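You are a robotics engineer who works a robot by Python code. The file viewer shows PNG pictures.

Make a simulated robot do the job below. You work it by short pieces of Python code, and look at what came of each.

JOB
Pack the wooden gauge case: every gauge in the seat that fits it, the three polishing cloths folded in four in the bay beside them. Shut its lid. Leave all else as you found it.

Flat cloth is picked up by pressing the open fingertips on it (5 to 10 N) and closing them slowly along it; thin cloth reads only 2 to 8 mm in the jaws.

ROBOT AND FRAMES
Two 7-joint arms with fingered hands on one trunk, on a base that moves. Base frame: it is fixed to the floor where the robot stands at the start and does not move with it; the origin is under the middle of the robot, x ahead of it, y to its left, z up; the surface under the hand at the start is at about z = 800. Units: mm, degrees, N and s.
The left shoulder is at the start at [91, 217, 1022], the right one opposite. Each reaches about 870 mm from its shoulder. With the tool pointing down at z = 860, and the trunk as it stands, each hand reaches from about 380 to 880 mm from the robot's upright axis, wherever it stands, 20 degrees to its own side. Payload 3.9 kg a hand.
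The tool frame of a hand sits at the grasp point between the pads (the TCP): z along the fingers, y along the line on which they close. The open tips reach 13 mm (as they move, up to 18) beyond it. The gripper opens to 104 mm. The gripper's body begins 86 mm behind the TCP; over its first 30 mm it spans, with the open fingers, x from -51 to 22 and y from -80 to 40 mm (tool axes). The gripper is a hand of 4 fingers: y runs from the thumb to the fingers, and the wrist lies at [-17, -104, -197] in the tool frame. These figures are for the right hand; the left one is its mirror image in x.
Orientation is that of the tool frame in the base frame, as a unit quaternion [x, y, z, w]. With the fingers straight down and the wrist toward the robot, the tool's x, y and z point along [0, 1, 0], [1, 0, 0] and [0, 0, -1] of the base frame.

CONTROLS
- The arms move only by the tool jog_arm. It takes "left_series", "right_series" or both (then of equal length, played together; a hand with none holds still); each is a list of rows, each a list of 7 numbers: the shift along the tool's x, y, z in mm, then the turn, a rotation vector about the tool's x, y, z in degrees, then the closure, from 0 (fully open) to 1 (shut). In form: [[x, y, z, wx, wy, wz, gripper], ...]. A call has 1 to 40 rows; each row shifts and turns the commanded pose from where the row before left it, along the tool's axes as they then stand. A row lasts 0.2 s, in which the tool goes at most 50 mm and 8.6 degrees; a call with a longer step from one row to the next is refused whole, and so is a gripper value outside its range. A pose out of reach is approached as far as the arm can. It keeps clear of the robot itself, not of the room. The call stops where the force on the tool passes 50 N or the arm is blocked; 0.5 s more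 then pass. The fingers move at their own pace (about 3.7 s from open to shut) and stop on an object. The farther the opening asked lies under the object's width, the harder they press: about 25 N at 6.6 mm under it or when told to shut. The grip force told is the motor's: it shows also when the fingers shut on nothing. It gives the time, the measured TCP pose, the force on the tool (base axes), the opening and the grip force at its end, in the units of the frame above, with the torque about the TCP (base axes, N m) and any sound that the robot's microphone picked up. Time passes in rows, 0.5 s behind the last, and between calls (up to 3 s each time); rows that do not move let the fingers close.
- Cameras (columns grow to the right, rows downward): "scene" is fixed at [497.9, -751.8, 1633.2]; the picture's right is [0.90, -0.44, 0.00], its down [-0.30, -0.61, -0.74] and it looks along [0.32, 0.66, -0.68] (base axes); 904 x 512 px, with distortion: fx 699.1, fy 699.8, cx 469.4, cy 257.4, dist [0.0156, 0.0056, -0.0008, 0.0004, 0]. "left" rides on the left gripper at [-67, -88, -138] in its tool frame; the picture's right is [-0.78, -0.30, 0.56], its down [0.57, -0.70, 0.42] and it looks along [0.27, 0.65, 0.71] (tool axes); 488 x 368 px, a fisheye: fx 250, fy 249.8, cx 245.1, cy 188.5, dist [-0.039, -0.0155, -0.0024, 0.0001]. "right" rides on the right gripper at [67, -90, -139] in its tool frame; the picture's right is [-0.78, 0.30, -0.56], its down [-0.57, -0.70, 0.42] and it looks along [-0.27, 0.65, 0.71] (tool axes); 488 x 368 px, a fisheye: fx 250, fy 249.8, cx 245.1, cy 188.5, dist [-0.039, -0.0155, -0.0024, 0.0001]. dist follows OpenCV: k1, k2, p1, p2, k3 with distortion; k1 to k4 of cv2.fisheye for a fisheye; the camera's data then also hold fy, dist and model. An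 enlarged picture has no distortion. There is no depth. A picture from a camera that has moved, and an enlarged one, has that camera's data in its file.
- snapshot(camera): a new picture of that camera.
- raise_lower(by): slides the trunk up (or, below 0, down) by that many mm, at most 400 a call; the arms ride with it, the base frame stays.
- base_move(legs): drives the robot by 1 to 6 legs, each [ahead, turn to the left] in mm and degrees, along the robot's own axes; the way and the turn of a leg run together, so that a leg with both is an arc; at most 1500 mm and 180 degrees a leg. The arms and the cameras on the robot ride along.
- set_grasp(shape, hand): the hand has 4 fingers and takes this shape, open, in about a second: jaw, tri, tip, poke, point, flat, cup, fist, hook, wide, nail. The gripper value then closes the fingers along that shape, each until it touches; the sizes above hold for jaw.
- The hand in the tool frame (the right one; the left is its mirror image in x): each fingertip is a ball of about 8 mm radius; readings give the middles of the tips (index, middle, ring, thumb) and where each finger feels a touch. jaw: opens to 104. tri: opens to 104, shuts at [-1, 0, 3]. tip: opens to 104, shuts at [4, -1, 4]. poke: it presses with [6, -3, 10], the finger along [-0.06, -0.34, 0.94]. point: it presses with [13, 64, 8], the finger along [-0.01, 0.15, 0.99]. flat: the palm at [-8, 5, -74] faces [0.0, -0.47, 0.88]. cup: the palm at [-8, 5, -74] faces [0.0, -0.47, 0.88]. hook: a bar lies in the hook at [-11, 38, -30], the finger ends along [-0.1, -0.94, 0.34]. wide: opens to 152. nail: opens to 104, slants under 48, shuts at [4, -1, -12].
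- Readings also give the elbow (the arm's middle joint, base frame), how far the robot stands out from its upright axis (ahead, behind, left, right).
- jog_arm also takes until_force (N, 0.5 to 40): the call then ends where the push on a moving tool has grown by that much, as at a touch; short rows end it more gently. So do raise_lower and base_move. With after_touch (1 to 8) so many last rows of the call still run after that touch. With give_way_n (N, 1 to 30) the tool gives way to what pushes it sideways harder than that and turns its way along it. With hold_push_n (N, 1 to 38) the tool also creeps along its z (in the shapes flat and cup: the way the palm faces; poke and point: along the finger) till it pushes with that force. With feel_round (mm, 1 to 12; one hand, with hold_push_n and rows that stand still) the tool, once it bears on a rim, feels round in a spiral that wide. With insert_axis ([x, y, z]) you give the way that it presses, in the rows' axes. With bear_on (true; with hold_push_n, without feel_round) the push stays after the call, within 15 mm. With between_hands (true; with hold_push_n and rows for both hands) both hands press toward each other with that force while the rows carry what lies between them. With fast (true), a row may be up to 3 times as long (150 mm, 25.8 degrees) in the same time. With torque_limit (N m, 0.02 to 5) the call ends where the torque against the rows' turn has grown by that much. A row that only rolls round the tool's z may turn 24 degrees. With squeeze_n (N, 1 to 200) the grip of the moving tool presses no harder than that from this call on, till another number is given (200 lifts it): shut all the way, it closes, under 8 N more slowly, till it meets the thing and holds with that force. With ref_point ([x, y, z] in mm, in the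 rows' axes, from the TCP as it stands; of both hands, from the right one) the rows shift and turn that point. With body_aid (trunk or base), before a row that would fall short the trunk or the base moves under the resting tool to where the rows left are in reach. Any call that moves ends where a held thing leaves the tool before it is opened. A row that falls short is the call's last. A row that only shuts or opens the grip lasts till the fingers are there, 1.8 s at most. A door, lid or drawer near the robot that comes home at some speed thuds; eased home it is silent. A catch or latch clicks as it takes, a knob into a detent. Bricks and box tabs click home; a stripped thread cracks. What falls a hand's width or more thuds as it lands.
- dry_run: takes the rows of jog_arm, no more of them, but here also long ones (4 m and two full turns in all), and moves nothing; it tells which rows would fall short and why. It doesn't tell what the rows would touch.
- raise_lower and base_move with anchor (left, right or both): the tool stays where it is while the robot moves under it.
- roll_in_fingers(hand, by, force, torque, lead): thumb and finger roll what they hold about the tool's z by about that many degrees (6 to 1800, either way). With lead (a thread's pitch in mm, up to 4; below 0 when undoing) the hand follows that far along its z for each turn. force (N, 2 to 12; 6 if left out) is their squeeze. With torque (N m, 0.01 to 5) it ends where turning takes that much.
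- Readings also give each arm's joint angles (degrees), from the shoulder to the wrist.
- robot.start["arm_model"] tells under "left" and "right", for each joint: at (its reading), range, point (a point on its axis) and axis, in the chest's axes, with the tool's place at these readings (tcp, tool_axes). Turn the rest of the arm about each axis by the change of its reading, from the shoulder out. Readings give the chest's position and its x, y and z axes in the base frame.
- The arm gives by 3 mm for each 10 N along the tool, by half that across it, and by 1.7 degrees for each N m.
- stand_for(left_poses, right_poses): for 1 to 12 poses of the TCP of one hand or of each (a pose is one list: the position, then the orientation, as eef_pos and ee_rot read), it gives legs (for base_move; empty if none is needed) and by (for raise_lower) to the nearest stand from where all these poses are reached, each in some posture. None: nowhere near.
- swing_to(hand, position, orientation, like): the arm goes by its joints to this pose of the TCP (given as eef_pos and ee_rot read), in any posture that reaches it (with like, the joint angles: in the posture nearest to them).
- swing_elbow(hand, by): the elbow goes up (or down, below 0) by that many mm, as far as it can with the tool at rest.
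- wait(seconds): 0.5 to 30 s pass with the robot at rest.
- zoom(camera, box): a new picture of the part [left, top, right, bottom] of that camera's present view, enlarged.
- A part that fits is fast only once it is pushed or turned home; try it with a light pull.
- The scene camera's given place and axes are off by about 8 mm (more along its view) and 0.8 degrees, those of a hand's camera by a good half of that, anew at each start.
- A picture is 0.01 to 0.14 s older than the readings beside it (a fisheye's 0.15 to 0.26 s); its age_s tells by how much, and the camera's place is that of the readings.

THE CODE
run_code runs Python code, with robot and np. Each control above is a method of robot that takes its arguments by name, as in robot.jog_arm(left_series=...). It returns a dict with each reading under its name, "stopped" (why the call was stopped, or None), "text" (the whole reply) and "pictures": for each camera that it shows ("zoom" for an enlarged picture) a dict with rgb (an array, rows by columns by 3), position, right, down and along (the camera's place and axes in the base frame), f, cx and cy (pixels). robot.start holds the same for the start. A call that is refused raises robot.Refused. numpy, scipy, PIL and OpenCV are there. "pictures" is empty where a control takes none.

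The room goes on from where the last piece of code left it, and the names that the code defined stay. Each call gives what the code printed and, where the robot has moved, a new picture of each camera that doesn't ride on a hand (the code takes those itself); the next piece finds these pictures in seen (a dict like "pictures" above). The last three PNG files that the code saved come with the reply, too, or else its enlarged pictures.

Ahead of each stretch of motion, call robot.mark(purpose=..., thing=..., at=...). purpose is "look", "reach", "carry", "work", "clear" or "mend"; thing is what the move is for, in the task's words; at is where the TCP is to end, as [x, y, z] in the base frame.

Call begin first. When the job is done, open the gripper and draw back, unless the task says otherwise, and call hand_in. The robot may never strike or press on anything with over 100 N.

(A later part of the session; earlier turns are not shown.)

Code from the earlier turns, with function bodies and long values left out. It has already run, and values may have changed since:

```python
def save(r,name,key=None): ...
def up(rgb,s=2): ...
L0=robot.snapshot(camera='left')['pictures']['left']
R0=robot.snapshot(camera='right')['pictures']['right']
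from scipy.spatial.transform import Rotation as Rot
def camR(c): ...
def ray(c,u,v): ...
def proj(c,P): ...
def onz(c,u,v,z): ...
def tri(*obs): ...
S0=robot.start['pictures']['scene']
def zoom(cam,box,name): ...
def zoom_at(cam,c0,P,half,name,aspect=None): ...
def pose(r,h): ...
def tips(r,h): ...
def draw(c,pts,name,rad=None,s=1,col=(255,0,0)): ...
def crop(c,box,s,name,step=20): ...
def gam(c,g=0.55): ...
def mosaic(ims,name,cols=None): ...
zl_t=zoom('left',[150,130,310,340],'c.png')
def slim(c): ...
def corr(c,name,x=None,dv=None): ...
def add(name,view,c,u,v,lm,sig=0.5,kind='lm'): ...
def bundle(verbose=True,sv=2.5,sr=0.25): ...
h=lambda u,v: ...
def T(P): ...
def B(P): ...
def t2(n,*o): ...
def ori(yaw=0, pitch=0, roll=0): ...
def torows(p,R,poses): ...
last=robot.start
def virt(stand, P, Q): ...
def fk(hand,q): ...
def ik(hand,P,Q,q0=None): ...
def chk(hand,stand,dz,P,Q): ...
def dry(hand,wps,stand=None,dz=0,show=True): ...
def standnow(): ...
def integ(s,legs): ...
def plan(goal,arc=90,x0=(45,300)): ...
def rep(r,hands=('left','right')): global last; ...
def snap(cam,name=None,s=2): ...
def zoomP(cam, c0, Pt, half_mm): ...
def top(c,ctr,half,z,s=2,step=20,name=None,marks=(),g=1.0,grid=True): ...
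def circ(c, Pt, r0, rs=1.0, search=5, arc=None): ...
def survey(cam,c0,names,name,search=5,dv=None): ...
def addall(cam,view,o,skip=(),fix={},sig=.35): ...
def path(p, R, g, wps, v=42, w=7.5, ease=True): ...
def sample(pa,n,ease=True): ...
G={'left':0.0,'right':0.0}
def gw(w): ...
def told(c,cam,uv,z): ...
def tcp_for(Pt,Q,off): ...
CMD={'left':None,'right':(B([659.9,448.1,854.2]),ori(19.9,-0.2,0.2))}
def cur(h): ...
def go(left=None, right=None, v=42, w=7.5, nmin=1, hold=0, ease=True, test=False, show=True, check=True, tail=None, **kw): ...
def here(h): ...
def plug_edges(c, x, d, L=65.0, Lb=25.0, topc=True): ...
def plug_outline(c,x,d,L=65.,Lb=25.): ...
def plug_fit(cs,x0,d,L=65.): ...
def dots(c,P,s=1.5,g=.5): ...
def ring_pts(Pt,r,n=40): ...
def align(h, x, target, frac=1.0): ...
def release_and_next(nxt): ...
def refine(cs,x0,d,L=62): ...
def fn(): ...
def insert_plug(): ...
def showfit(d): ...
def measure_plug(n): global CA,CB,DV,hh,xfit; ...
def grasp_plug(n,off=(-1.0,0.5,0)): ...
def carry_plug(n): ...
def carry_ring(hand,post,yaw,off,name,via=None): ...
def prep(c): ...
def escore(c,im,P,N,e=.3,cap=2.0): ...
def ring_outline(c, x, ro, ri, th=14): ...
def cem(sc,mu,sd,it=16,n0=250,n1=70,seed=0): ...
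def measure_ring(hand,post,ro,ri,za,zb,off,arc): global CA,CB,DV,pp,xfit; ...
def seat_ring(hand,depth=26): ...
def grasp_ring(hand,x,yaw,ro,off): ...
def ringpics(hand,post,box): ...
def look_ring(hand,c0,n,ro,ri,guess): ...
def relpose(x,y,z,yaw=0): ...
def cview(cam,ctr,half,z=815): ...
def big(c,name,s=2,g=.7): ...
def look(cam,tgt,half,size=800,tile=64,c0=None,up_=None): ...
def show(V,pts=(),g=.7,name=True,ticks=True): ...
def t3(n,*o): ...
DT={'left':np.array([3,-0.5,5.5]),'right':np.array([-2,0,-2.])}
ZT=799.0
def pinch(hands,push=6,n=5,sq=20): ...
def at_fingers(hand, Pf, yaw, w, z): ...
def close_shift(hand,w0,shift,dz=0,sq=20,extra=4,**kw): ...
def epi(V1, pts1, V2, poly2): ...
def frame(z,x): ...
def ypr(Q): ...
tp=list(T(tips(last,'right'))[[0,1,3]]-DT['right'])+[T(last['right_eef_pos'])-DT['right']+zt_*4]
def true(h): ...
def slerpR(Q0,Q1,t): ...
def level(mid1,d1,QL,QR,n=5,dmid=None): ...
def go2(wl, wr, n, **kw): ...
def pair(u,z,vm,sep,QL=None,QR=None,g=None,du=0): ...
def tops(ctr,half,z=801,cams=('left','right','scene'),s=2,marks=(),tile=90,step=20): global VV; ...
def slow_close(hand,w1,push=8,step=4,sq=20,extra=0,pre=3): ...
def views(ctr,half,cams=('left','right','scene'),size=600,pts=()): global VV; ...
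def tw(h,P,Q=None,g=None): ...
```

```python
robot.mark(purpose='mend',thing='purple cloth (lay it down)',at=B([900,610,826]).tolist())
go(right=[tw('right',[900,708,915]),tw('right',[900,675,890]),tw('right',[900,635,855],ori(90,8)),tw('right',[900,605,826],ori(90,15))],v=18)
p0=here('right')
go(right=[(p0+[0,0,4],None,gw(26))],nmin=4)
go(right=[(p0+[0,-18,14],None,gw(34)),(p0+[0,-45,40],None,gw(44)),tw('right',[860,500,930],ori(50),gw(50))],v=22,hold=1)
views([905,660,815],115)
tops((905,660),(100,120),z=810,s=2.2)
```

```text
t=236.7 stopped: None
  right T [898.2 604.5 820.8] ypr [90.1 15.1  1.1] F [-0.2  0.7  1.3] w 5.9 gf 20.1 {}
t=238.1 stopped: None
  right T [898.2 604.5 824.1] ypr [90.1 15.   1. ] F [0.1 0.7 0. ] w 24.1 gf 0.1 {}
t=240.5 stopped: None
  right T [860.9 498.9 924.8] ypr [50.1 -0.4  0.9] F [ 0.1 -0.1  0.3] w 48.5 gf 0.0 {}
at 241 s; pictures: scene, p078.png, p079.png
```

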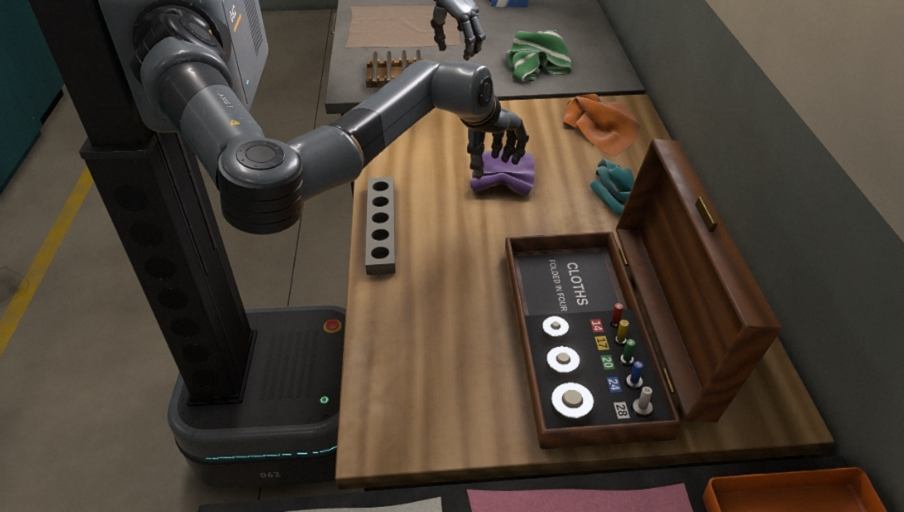

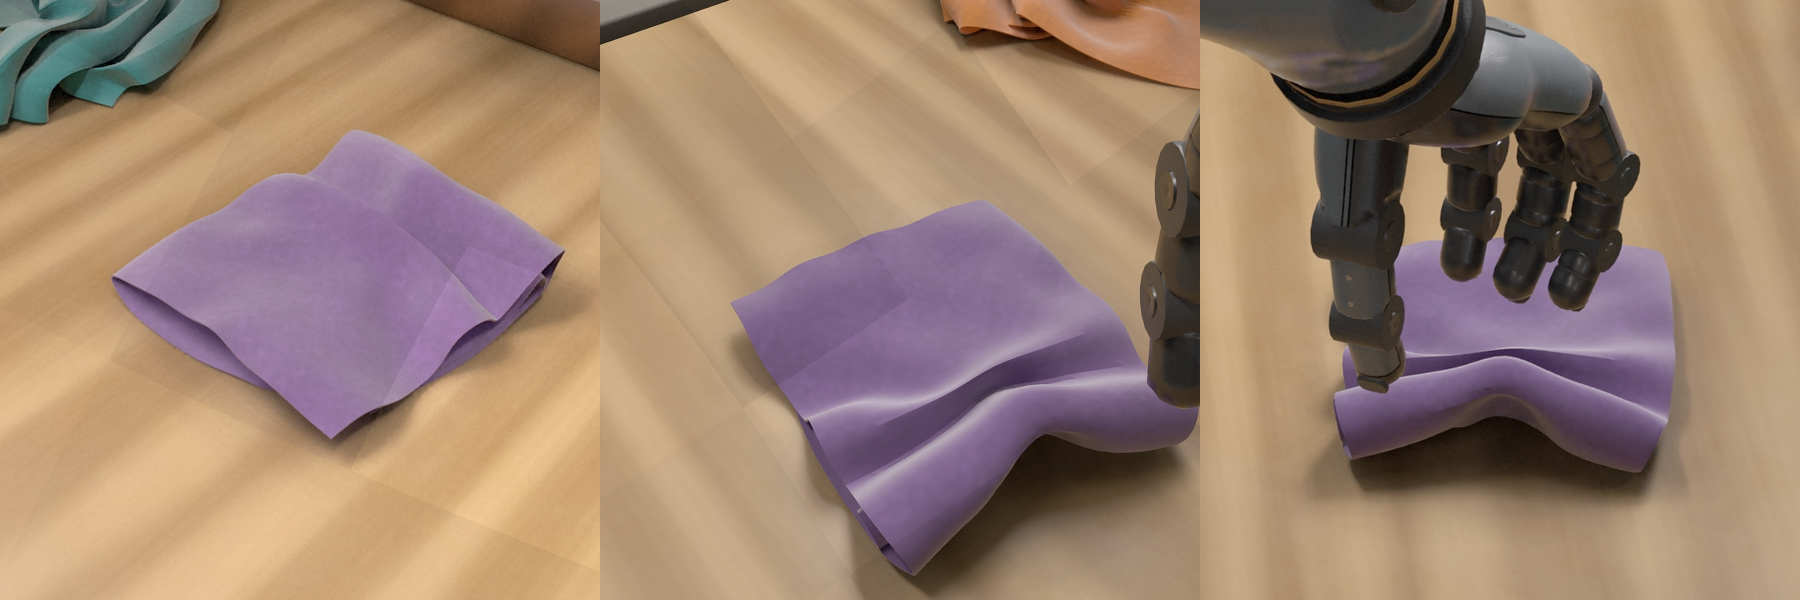

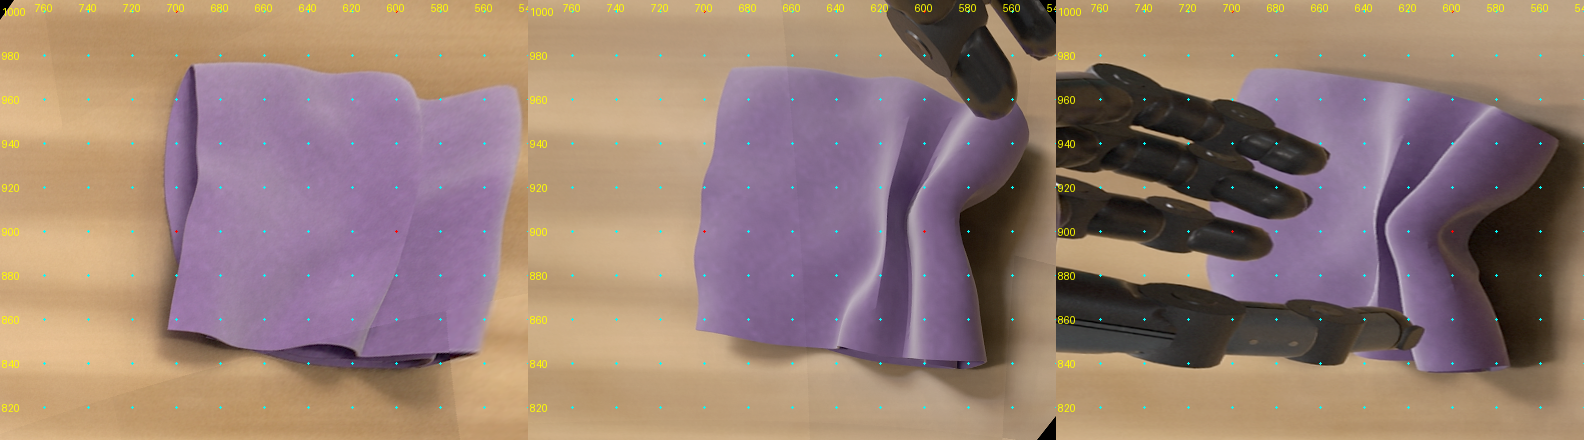

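```python
cc=t3('crease corner',(VV['left'],*(proj(VV['left'],B([975.5,692.5,810])))),(VV['right'],*(proj(VV['right'],B([974,688,810])))))
Q=ori(-135,3);P=np.array([964,677,ZT+14.])
print(chk('left',standnow(),170,P,Q))
robot.mark(purpose='reach',thing='crease corner of the purple cloth',at=B(P+DT['left']).tolist())
r=go(left=[tw('left',[930,760,900],ori(-100),gw(44)),tw('left',P+[0,0,26],Q,gw(44))],v=30,hold=1)
print(r['left_joint angles'],T(r['left_elbow']))
tp=T(tips(last,'left'))-DT['left']
views([960,675,812],70,pts=[np.r_[p[:2],803] for p in (tp[0],tp[1],tp[3])],cams=('left','right'))
```

```text
crease corner [977.2 690.7 807.2] [0.7 0.7]
(array([  72.8,    8.2,  -43.6,   20.7,   91.2,  -96.4, -112.3]), np.float64(13.493631108555835), np.float64(18.554999278478505), array([365.6, 174.7, -65.5]))
14 rows: ['left hand would fall short: row 13, 14 (row 13: the arm is stretched; short by 5.0 mm and 2.0 degrees; the last pose is in reach with the trunk moved by -100.0 mm; with body_aid the robot looks for a place from which the rows are in reach)']
Traceback (most recent call last):
  File "code81", line 6, in <module>
    r=go(left=[tw('left',[930,760,900],ori(-100),gw(44)),tw('left',P+[0,0,26],Q,gw(44))],v=30,hold=1)
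  File "code20", line 27, in go
    if not ok: raise RuntimeError('out of reach')
               ^^^^^^^^^^^^^^^^^^^^^^^^^^^^^^^^^^
RuntimeError: out of reach
at 241 s; pictures: scene
```

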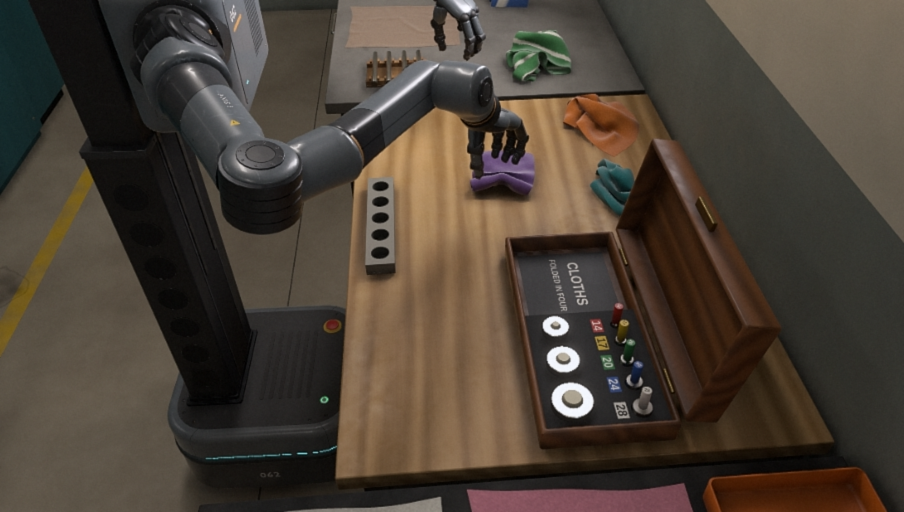

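```python
c=corr(zl_t,'left')
for uv in [(100,640),(330,672),(515,698),(150,598),(122,690),(185,733),(595,480)]:
    print(uv,[T(onz(c,uv[0]/2,uv[1]/2,z))[:2] for z in (0,150,300)])
im=top(corr(L0,'left'),(800,450),(450,600),120,0.8,100,name=fn(),g=.6)
im=top(corr(R0,'right'),(800,450),(450,600),120,0.8,100,name=fn(),g=.6)
```

```text
(100, 640) [array([ 747.3, 2196.5]), array([ 709.9, 1955.8]), array([ 672.5, 1715.2])]
(330, 672) [array([ 640.4, 1518.1]), array([ 616.2, 1360.6]), array([ 591.9, 1203. ])]
(515, 698) [array([ 579.9, 1135.6]), array([ 563. , 1024.9]), array([546.1, 914.1])]
(150, 598) [array([ 814.5, 2055.5]), array([ 768.9, 1832.1]), array([ 723.3, 1608.7])]
(122, 690) [array([ 647.1, 2085.2]), array([ 622. , 1858.2]), array([ 596.9, 1631.1])]
(185, 733) [array([ 564. , 1869.3]), array([ 549.1, 1668.8]), array([ 534.1, 1468.2])]
(595, 480) [array([873.2, 991.8]), array([820.4, 898.7]), array([767.6, 805.6])]
at 241 s; pictures: p080.png, p081.png
```

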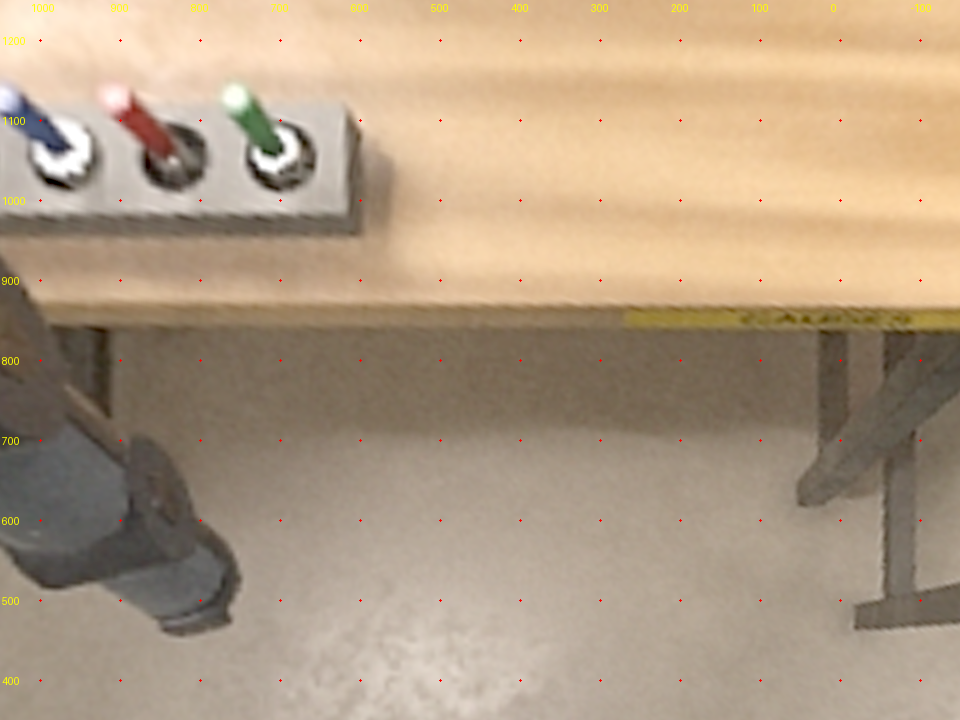

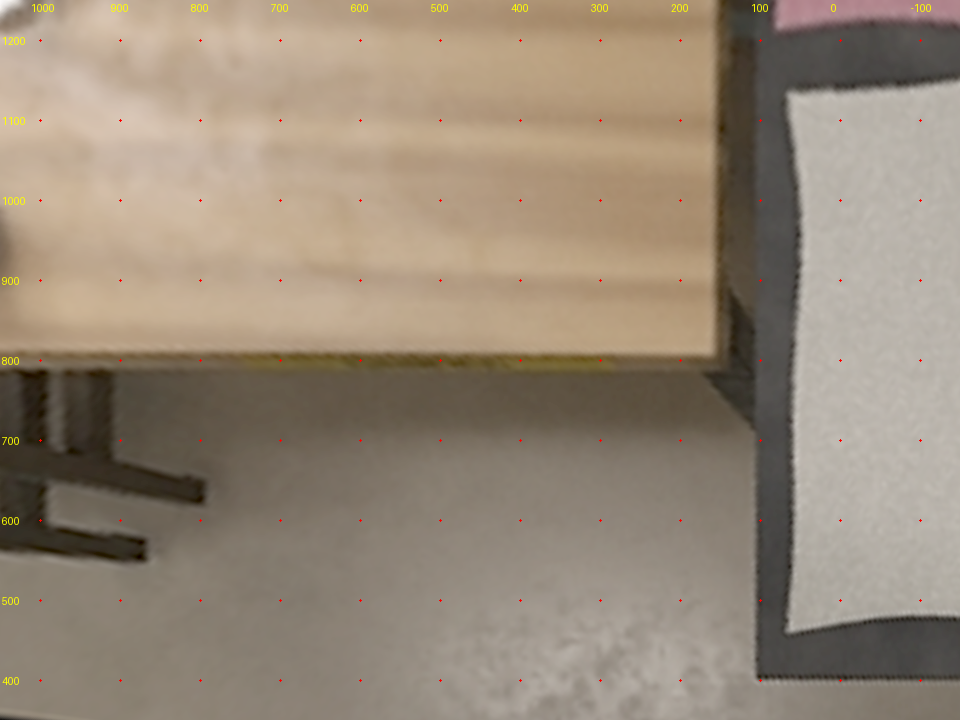

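```python
robot.mark(purpose='reach',thing='crease corner of the purple cloth',at=B(P+DT['left']).tolist())
rep(robot.base_move(legs=[[45,-23]]));CMD['left']=CMD['right']=None;print(standnow())
r=go(left=[tw('left',[955,685,890],ori(-110),gw(44)),tw('left',P+[0,0,26],Q,gw(44))],right=[tw('right',[840,470,960],ori(30),gw(50))],v=30,hold=1)
print(r['left_joint angles'],T(r['left_elbow']))
tp=T(tips(last,'left'))-DT['left']
views([960,675,812],70,pts=[np.r_[p[:2],803] for p in (tp[0],tp[1],tp[3])],cams=('left','right','scene'))
```

```text
t=242.5 stopped: None
  left T [936.5 675.2 951.6] ypr [-57.9   0.3   0.2] F [0.7 0.1 0.1] w 48.5 gf 0.1 {}
  right T [807.5 296.4 924.1] ypr [27.4 -0.4  1. ] F [-0.1 -0.1  0.1] w 48.5 gf 0.0 {}
[380.9 635.9 -24.2]
t=245.1 stopped: None
  left T [967.  676.3 841.7] ypr [-135.     3.1    0.1] F [0.5 0.1 0.1] w 44.4 gf 0.1 {}
  right T [837.3 470.2 958.4] ypr [30.  -0.2  0. ] F [-0.1 -0.   0.1] w 48.5 gf 0.1 {}
[48.0, 68.8, -54.1, 86.6, 121.4, -80.1, -91.8] [ 789.6  950.8 1127. ]
at 245 s; pictures: scene, p082.png
```

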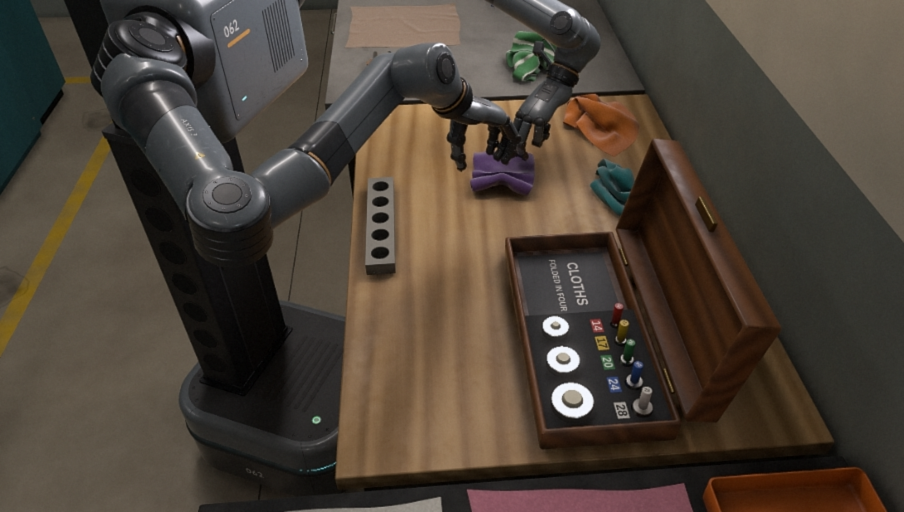

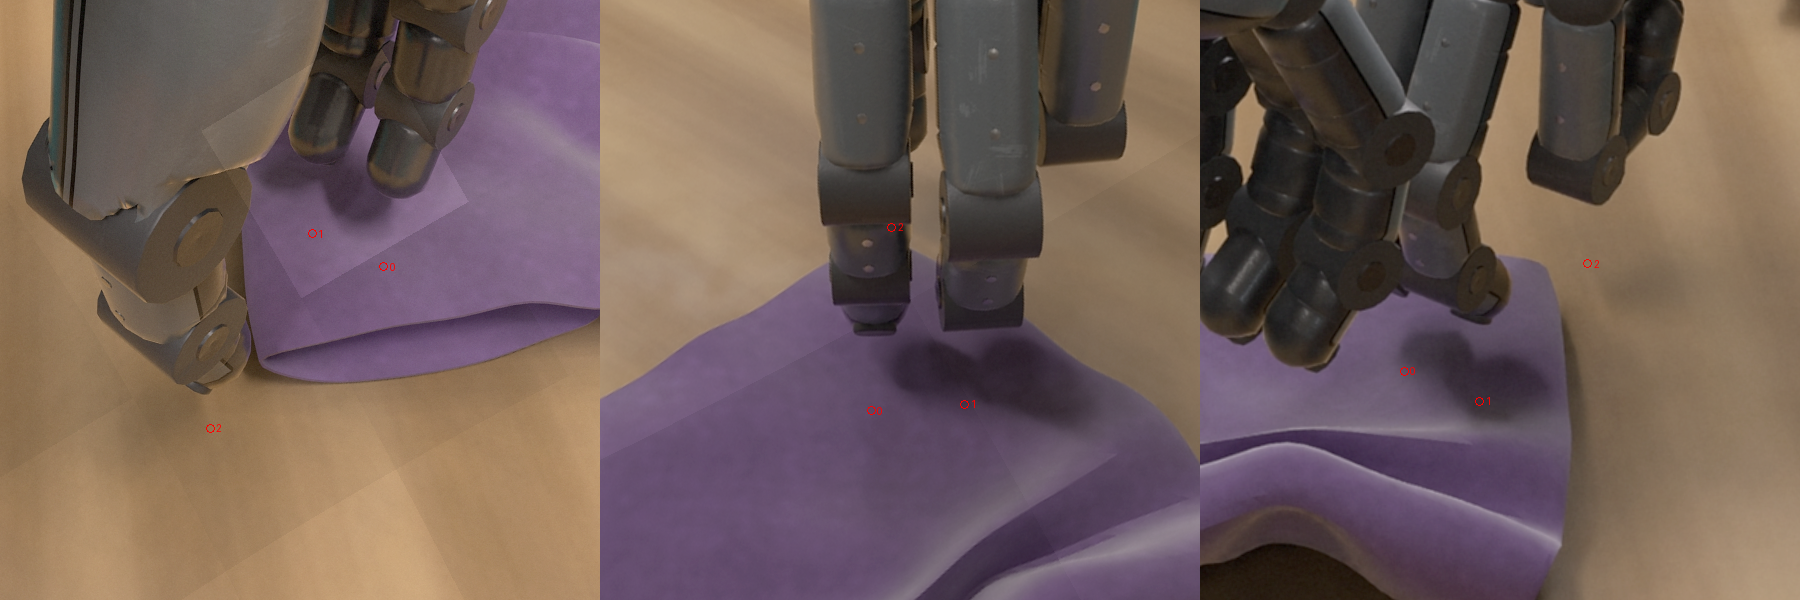

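```python
p0=here('left')
def touch(hand,z_fast,z_end,f=2.0,dxy=(0,0)):
    p0=here(hand)
    go(**{hand:[(np.r_[p0[:2]+dxy,z_fast],None,None)]},v=10)
    return go(**{hand:[(np.r_[p0[:2]+dxy,z_end],None,None)]},v=3,ease=False,until_force=f,check=False)
def press_close(hand,w1=0,shift=0,push=4,step=4.5,sq=20,extra=3,pre=1):
    w00=104*(1-G[hand])
    for attempt in range(5):
        w0=104*(1-G[hand]);n=max(1,int(np.ceil((w0-w1)/step)));dy=shift*(w0-w1)/max(w00-w1,1)/n
        rows=[[0]*6+[G[hand]]]*(pre if attempt==0 else 0)+[[0,dy,0,0,0,0,gw(w0+(w1-w0)*(k+1)/n)] for k in range(n)]+[[0]*6+[gw(w1)]]*extra
        r=robot.jog_arm(**{hand+'_series':rows},hold_push_n=push,squeeze_n=sq);rep(r,(hand,));CMD[hand]=None
        if r['stopped'] and 'held thing' in r['stopped'] and (r[hand+'_width']>w1+3 or r[hand+'_gripper_force']<5): G[hand]=gw(max(w1,r[hand+'_width']))
        else: G[hand]=gw(w1);break
    print(r[hand+'_fingertips']);return r
r=touch('left',822,806,dxy=(1,-2))
r=press_close('left',shift=6)
views([960,675,812],70,cams=('left','right','scene'))
```

```text
t=246.1 stopped: None
  left T [968.1 675.3 821.7] ypr [-135.     3.1    0.1] F [ 0.5 -0.   0.2] w 44.4 gf 0.1 {}
t=247.3 stopped: stopped in row 3 (left hand): the force on the tool changed by as much as was asked; the commanded pose now lies on the row's line, as far along as the tool got
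  left T [968.4 674.3 817.8] ypr [-134.9    2.9    0.1] F [ 0.4 -0.2  0.9] w 44.0 gf 0.1 {'left_touch': [None, None, None, [-3.7, -34.7, 13.1]]}
   stopped in row 3 (left hand) the force on the tool changed by as much as was asked; the commanded pose now lies on the row's line, as far along as the tool got
  > ["stopped in row 3 (left hand): the force on the tool changed by as much as was asked; the commanded pose now lies on the row's line, as far along as the tool got"]
t=253.5 stopped: None
  left T [964.1 670.7 814.9] ypr [-135.     3.1    0.3] F [1.1 1.1 5.6] w 5.2 gf 20.0 {'left_mean force': [1.18, 0.25, 4.79]}
[[-8.2, 9.8, 2.8], [10.6, 7.5, 2.2], [29.5, -5.0, -64.2], [-1.1, -4.1, 1.3]]
at 254 s; pictures: scene, p083.png
```

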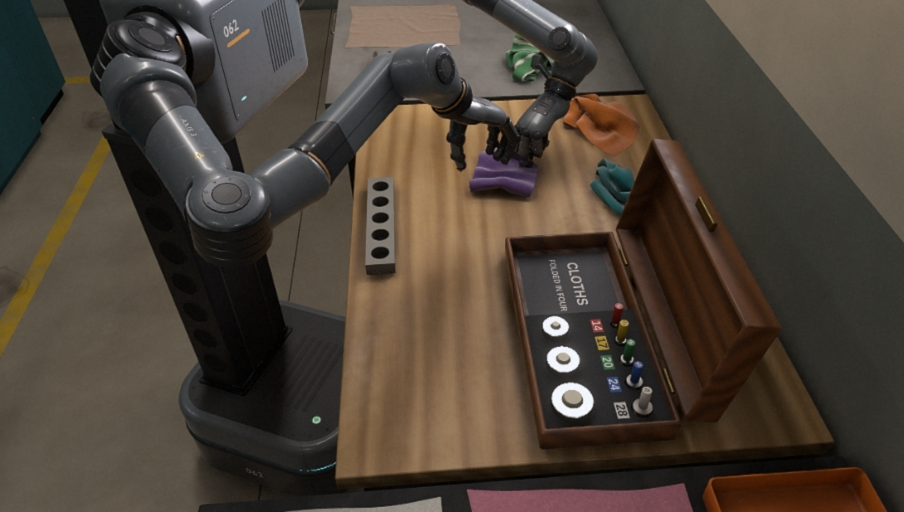

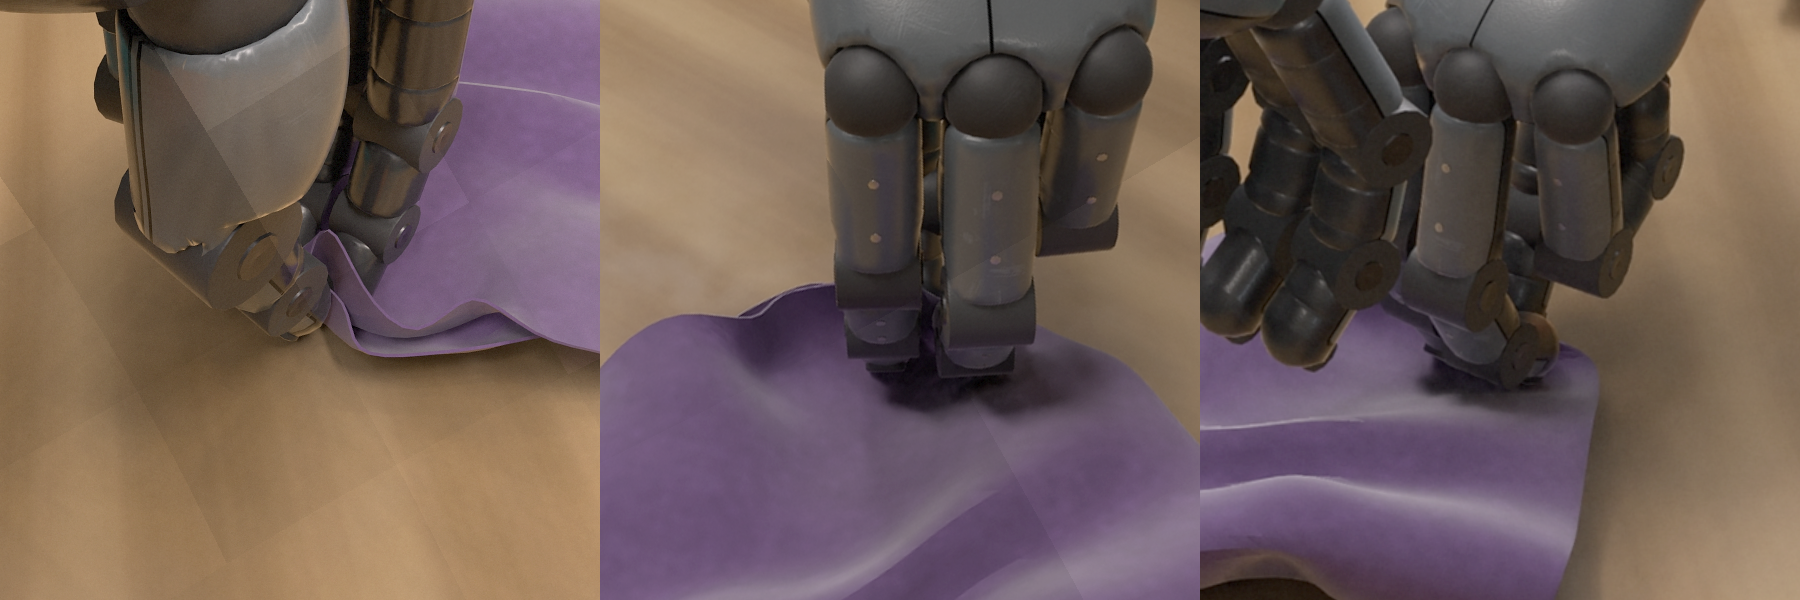

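```python
rep(robot.set_grasp(shape='tri',hand='right'),('right',));G['right']=0.
p0=here('left')
robot.mark(purpose='work',thing='purple cloth (hang the folded strip)',at=B([950,700,1110]).tolist())
go(left=[(p0+[0,0,25],None,None),tw('left',[945,665,960],ori(-130)),tw('left',[935,670,1075],ori(-105))],v=22)
go(left=[tw('left',[940,700,1110],ori(-25))],right=[tw('right',[850,480,1010],ori(5,0,45),gw(60))],v=25,w=6,hold=4)
views([930,670,990],170,size=650)
```

```text
t=254.4 stopped: None
  right T [836.9 470.4 958.4] ypr [30. -0.  0.] F [-0.3  0.2  0.2] w 94.3 gf 0.1 {}
t=257.6 stopped: None
  left T [ 938.3  668.6 1075.5] ypr [-104.9   -0.3   -0.2] F [ 0.7  0.2 -0.1] w 3.0 gf 20.3 {}
t=261.2 stopped: None
  left T [ 942.2  698.2 1111.2] ypr [-24.8   0.1  -0. ] F [0.7 0.1 0. ] w 2.6 gf 20.0 {'left_mean force': [0.63, -0.13, -0.16]}
  right T [ 847.6  480.2 1007.8] ypr [ 5.2  0.  44.8] F [ 0.7  1.  -0.2] w 59.9 gf 0.0 {'right_mean force': [1.0, 0.65, -0.26]}
at 262 s; pictures: scene, p084.png
```

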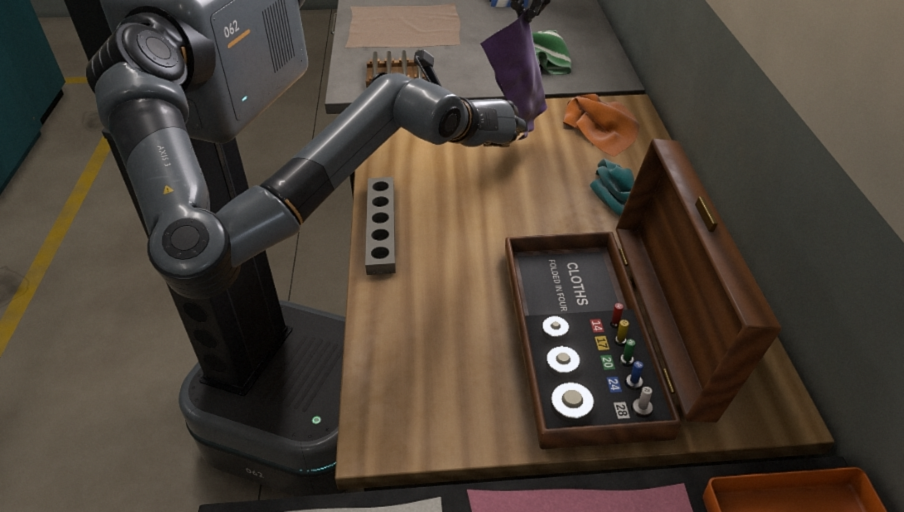

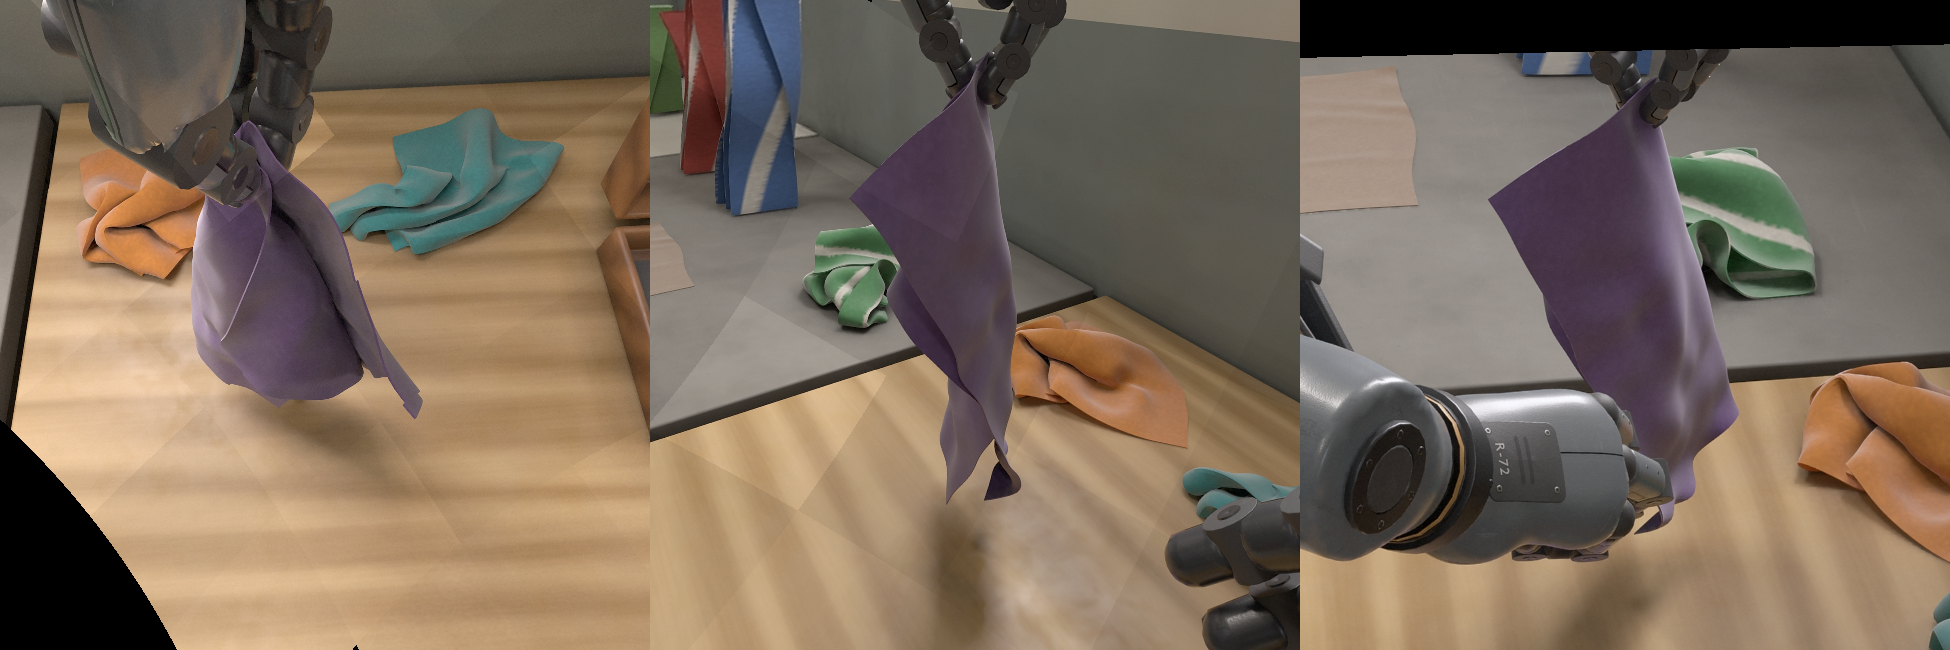

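```python
VL=look('left',[900,680,1030],95,800);VR=look('right',[900,680,1020],110,800);VS=look('scene',[900,680,1020],110,800)
show(VL);show(VR);show(VS)
```

```text
at 262 s; pictures: p085.png, p086.png, p087.png
```

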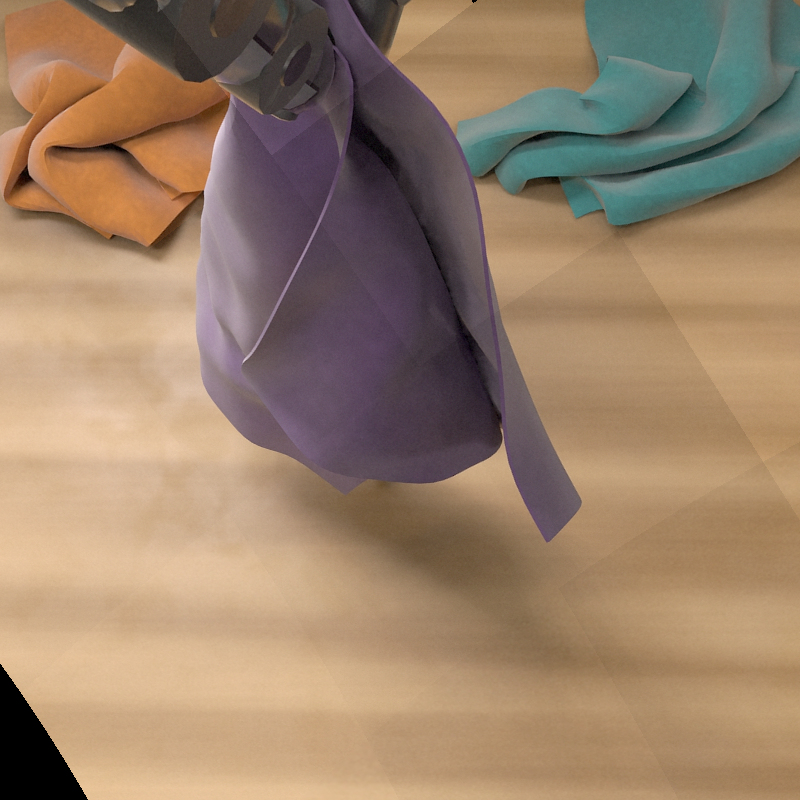

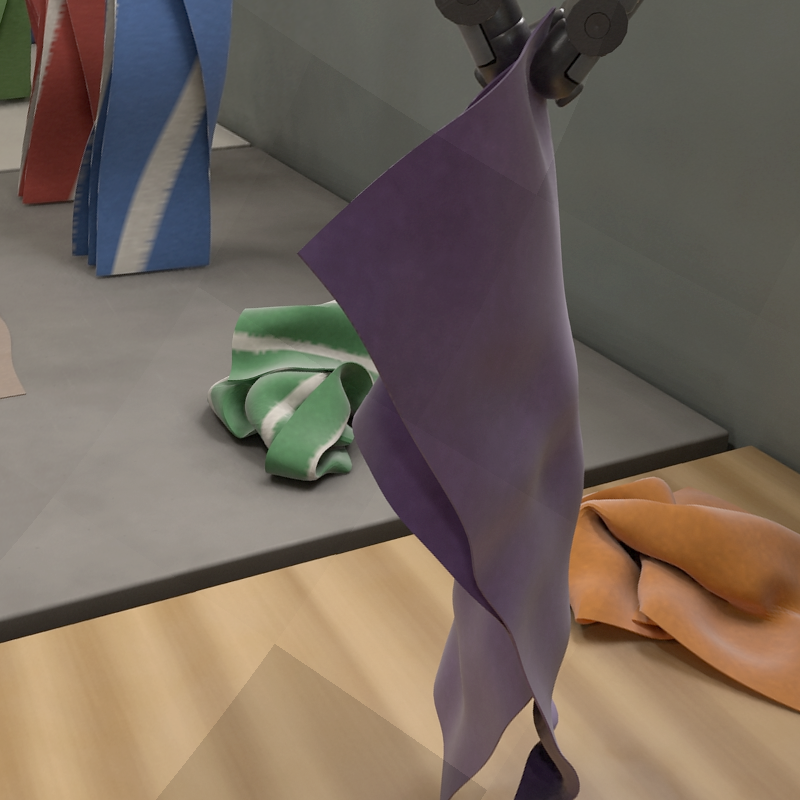

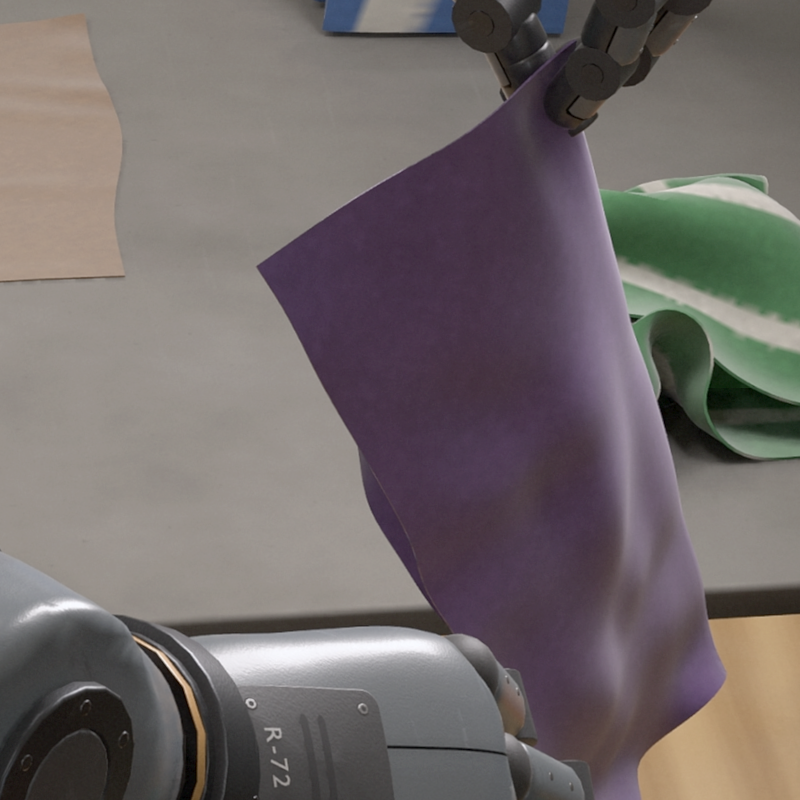

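```python
K1=t3('outer flap corner',(VL,547,541),(VR,298,253),(VS,257,266))
A=true('left');print('pinch',A,np.linalg.norm(K1-A),'heading',np.degrees(np.arctan2(*(K1-A)[[1,0]])))
o,d=ray(VL,243,362);o=T(o);d=T(d)
for t in np.arange(150,290,10):
    P=o+d*t;print(t,P,'dist to pinch %.0f'%np.linalg.norm(P-A),'VR',proj(VR,B(P)),'VS',proj(VS,B(P)))
```

```text
outer flap corner [ 858.7  652.3 1075.9] [2.  2.2 0.5]
pinch [ 939.2  698.7 1108.2] 98.36850353516286 heading -150.0626709574464
150 [ 875.6  702.1 1116.1] dist to pinch 64 VR [270.7  31.2] VS [298.9  50.3]
160 [ 879.2  703.8 1106.9] dist to pinch 60 VR [283.6  67.4] VS [311.9  78.4]
170 [ 882.9  705.5 1097.8] dist to pinch 58 VR [296.  101.9] VS [324.8 106.3]
180 [ 886.5  707.1 1088.6] dist to pinch 57 VR [307.8 134.9] VS [337.5 134. ]
190 [ 890.1  708.8 1079.4] dist to pinch 58 VR [319.1 166.4] VS [350.1 161.4]
200 [ 893.8  710.4 1070.3] dist to pinch 60 VR [329.9 196.6] VS [362.7 188.6]
210 [ 897.4  712.1 1061.1] dist to pinch 64 VR [340.3 225.6] VS [375.1 215.5]
220 [ 901.   713.8 1052. ] dist to pinch 70 VR [350.2 253.4] VS [387.4 242.2]
230 [ 904.7  715.4 1042.8] dist to pinch 76 VR [359.8 280.1] VS [399.6 268.7]
240 [ 908.3  717.1 1033.6] dist to pinch 83 VR [369.  305.7] VS [411.6 294.9]
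250 [ 912.   718.8 1024.5] dist to pinch 90 VR [377.8 330.3] VS [423.6 320.9]
260 [ 915.6  720.4 1015.3] dist to pinch 98 VR [386.3 354.1] VS [435.5 346.7]
270 [ 919.2  722.1 1006.1] dist to pinch 107 VR [394.4 376.9] VS [447.3 372.2]
280 [922.9 723.7 997. ] dist to pinch 115 VR [402.3 398.9] VS [458.9 397.6]
at 262 s; pictures: none, as the robot has not moved
```

```python
A1=np.array([925,735,1108.]);Rz=Rot.from_euler('z',48,degrees=True).as_matrix()
K=A1+Rz@(K1-A);es=Rz@(A-K1)/np.linalg.norm(A-K1);el=Rz@np.array([.3,.18,-.93]);Pg=K+20*es+20*el
Q=ori(-12,0,66);zt_=T(Q[:,2]);print(K,Pg)
robot.mark(purpose='mend',thing='corner of the purple cloth',at=B(Pg+DT['right']).tolist())
r=go(left=[tw('left',A1,ori(23))],right=[tw('right',Pg-zt_*75,Q,gw(44))],v=22,w=5,hold=5)
tp=[Pg,K]
views(Pg,80,pts=tp)
```

```text
[ 905.6  644.2 1075.7] [ 910.9  669.5 1063.6]
t=265.3 stopped: None
  left T [ 927.7  733.1 1109.8] ypr [23.   0.2  0.3] F [0.7 0.2 0.2] w 2.2 gf 19.9 {'left_mean force': [0.62, -0.14, -0.01]}
  right T [ 894.2  602.9 1091.7] ypr [-11.8  -0.1  66.1] F [ 0.4  1.4 -0.2] w 44.0 gf 0.0 {'right_mean force': [0.85, 1.09, -0.21]}
at 265 s; pictures: scene, p088.png
```

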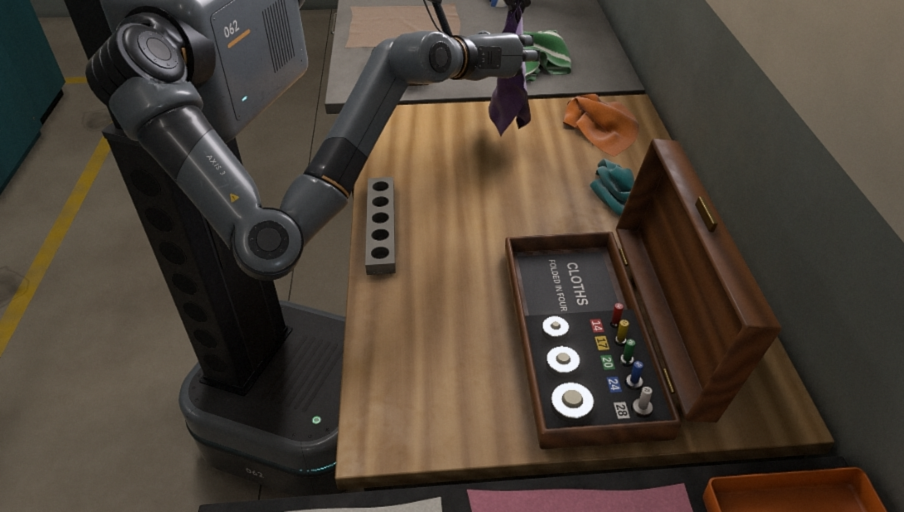

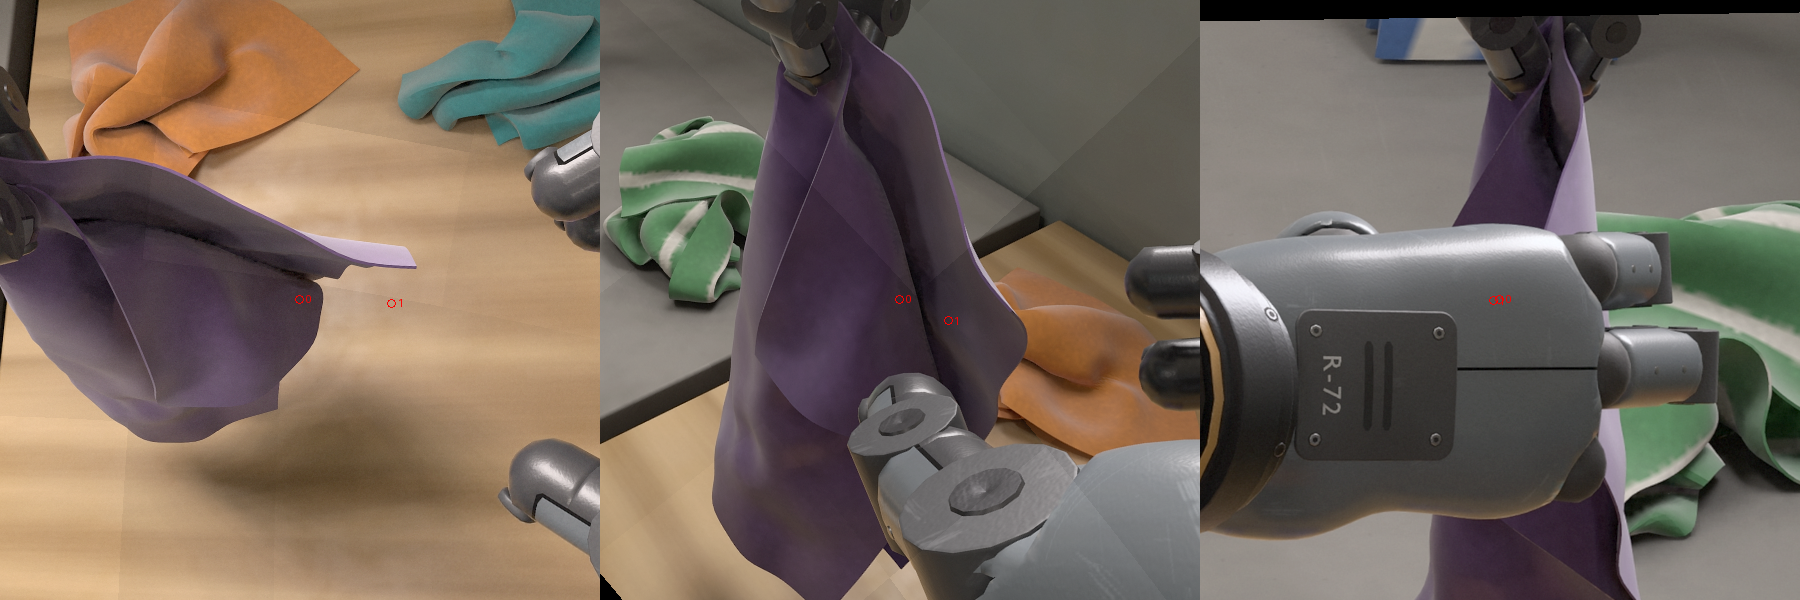

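```python
VL,VR=VV['left'],VV['right']
K=t3('K1',(VL,416,266),(VR,421,325));K2=t3('K2',(VL,157,402),(VR,157,350))
e=epi(VR,[(390,280),(365,235),(345,170)],VL,[(416,266),(360,266),(320,245),(250,205),(170,165),(100,157)])
Pg=K+21*(e[1]-K)/np.linalg.norm(e[1]-K)+21*np.array([0.05,.38,-.92]);print(Pg)
Pt=Pg+DT['right']-zt_*3
r=go(right=[(Pt-zt_*35,None,gw(38)),(Pt,None,gw(34))],v=18,hold=1)
tp=list(T(tips(last,'right'))[[0,1,3]]-DT['right'])+[true('right')+zt_*4]
views(Pg,60,cams=('left','right'),pts=tp)
```

```text
K1 [ 918.2  636.3 1072.2] [3. 3.]
K2 [ 892.7  726.6 1015.6] [2.6 2.6]
(390, 280) [ 910.9  637.2 1089.3] [0.5 0.5] [416. 266.]
(365, 235) [ 907.3  641.8 1100.8] [0. 0.] [393. 266.]
(345, 170) [ 902.1  643.4 1118.3] [0. 0.] [378. 266.]
[ 911.9  648.  1072.2]
t=266.7 stopped: None
  right T [ 909.2  645.3 1071. ] ypr [-12.3  -0.1  65.9] F [ 0.9  1.4 -0.4] w 32.6 gf 0.0 {}
at 267 s; pictures: scene, p089.png
```

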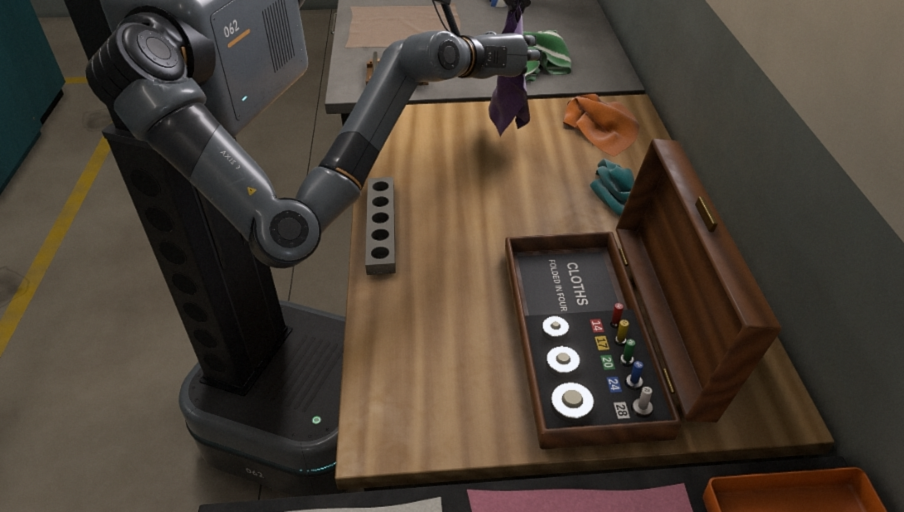

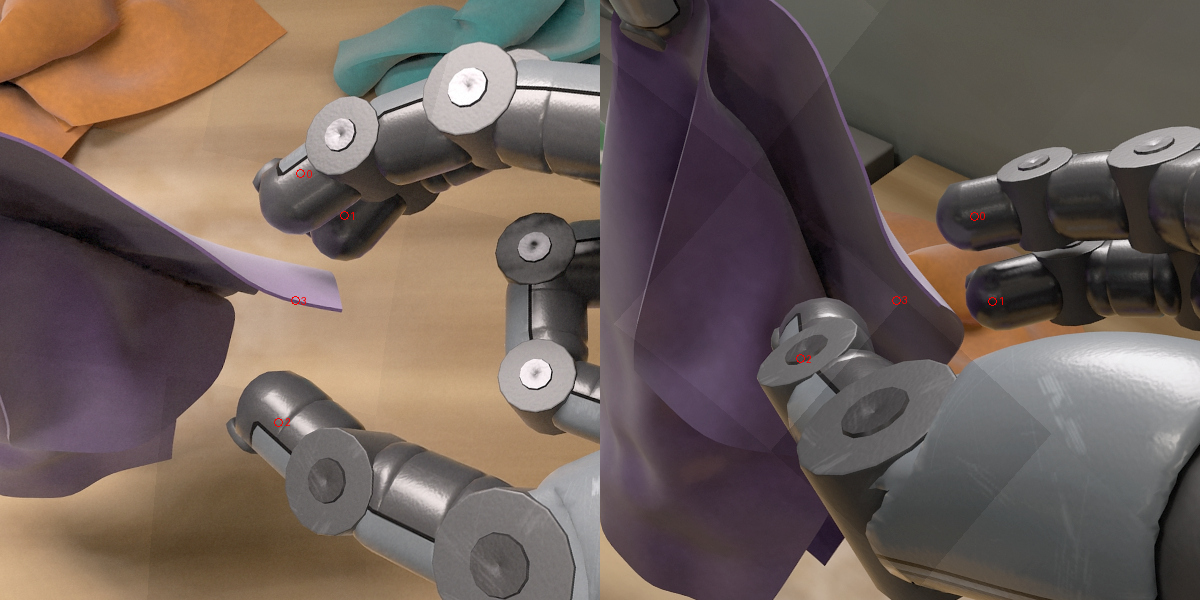

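```python
p0=here('right')
go(right=[(p0+zt_*13+[2,0,-2],None,gw(28))],v=8)
r=close_shift('right',28,2,dz=3,extra=3);print(r['right_fingertips'])
views(true('right'),65,cams=('left','right'))
```

```text
t=267.5 stopped: None
  right T [ 913.3  657.4 1064.1] ypr [-12.3  -0.1  65.9] F [ 0.7  1.5 -0.4] w 27.4 gf 0.0 {}
t=270.4 stopped: None
  right T [ 915.8  659.3 1063. ] ypr [-12.3  -0.1  65.9] F [ 0.6  1.6 -0.4] w 3.7 gf 19.8 {'right_mean force': [1.19, 1.32, -0.29]}
[[7.8, 10.1, 3.9], [-10.1, 5.2, 2.1], [-30.5, -4.4, -64.1], [-0.4, -3.0, -0.6]]
at 271 s; pictures: scene, p090.png
```

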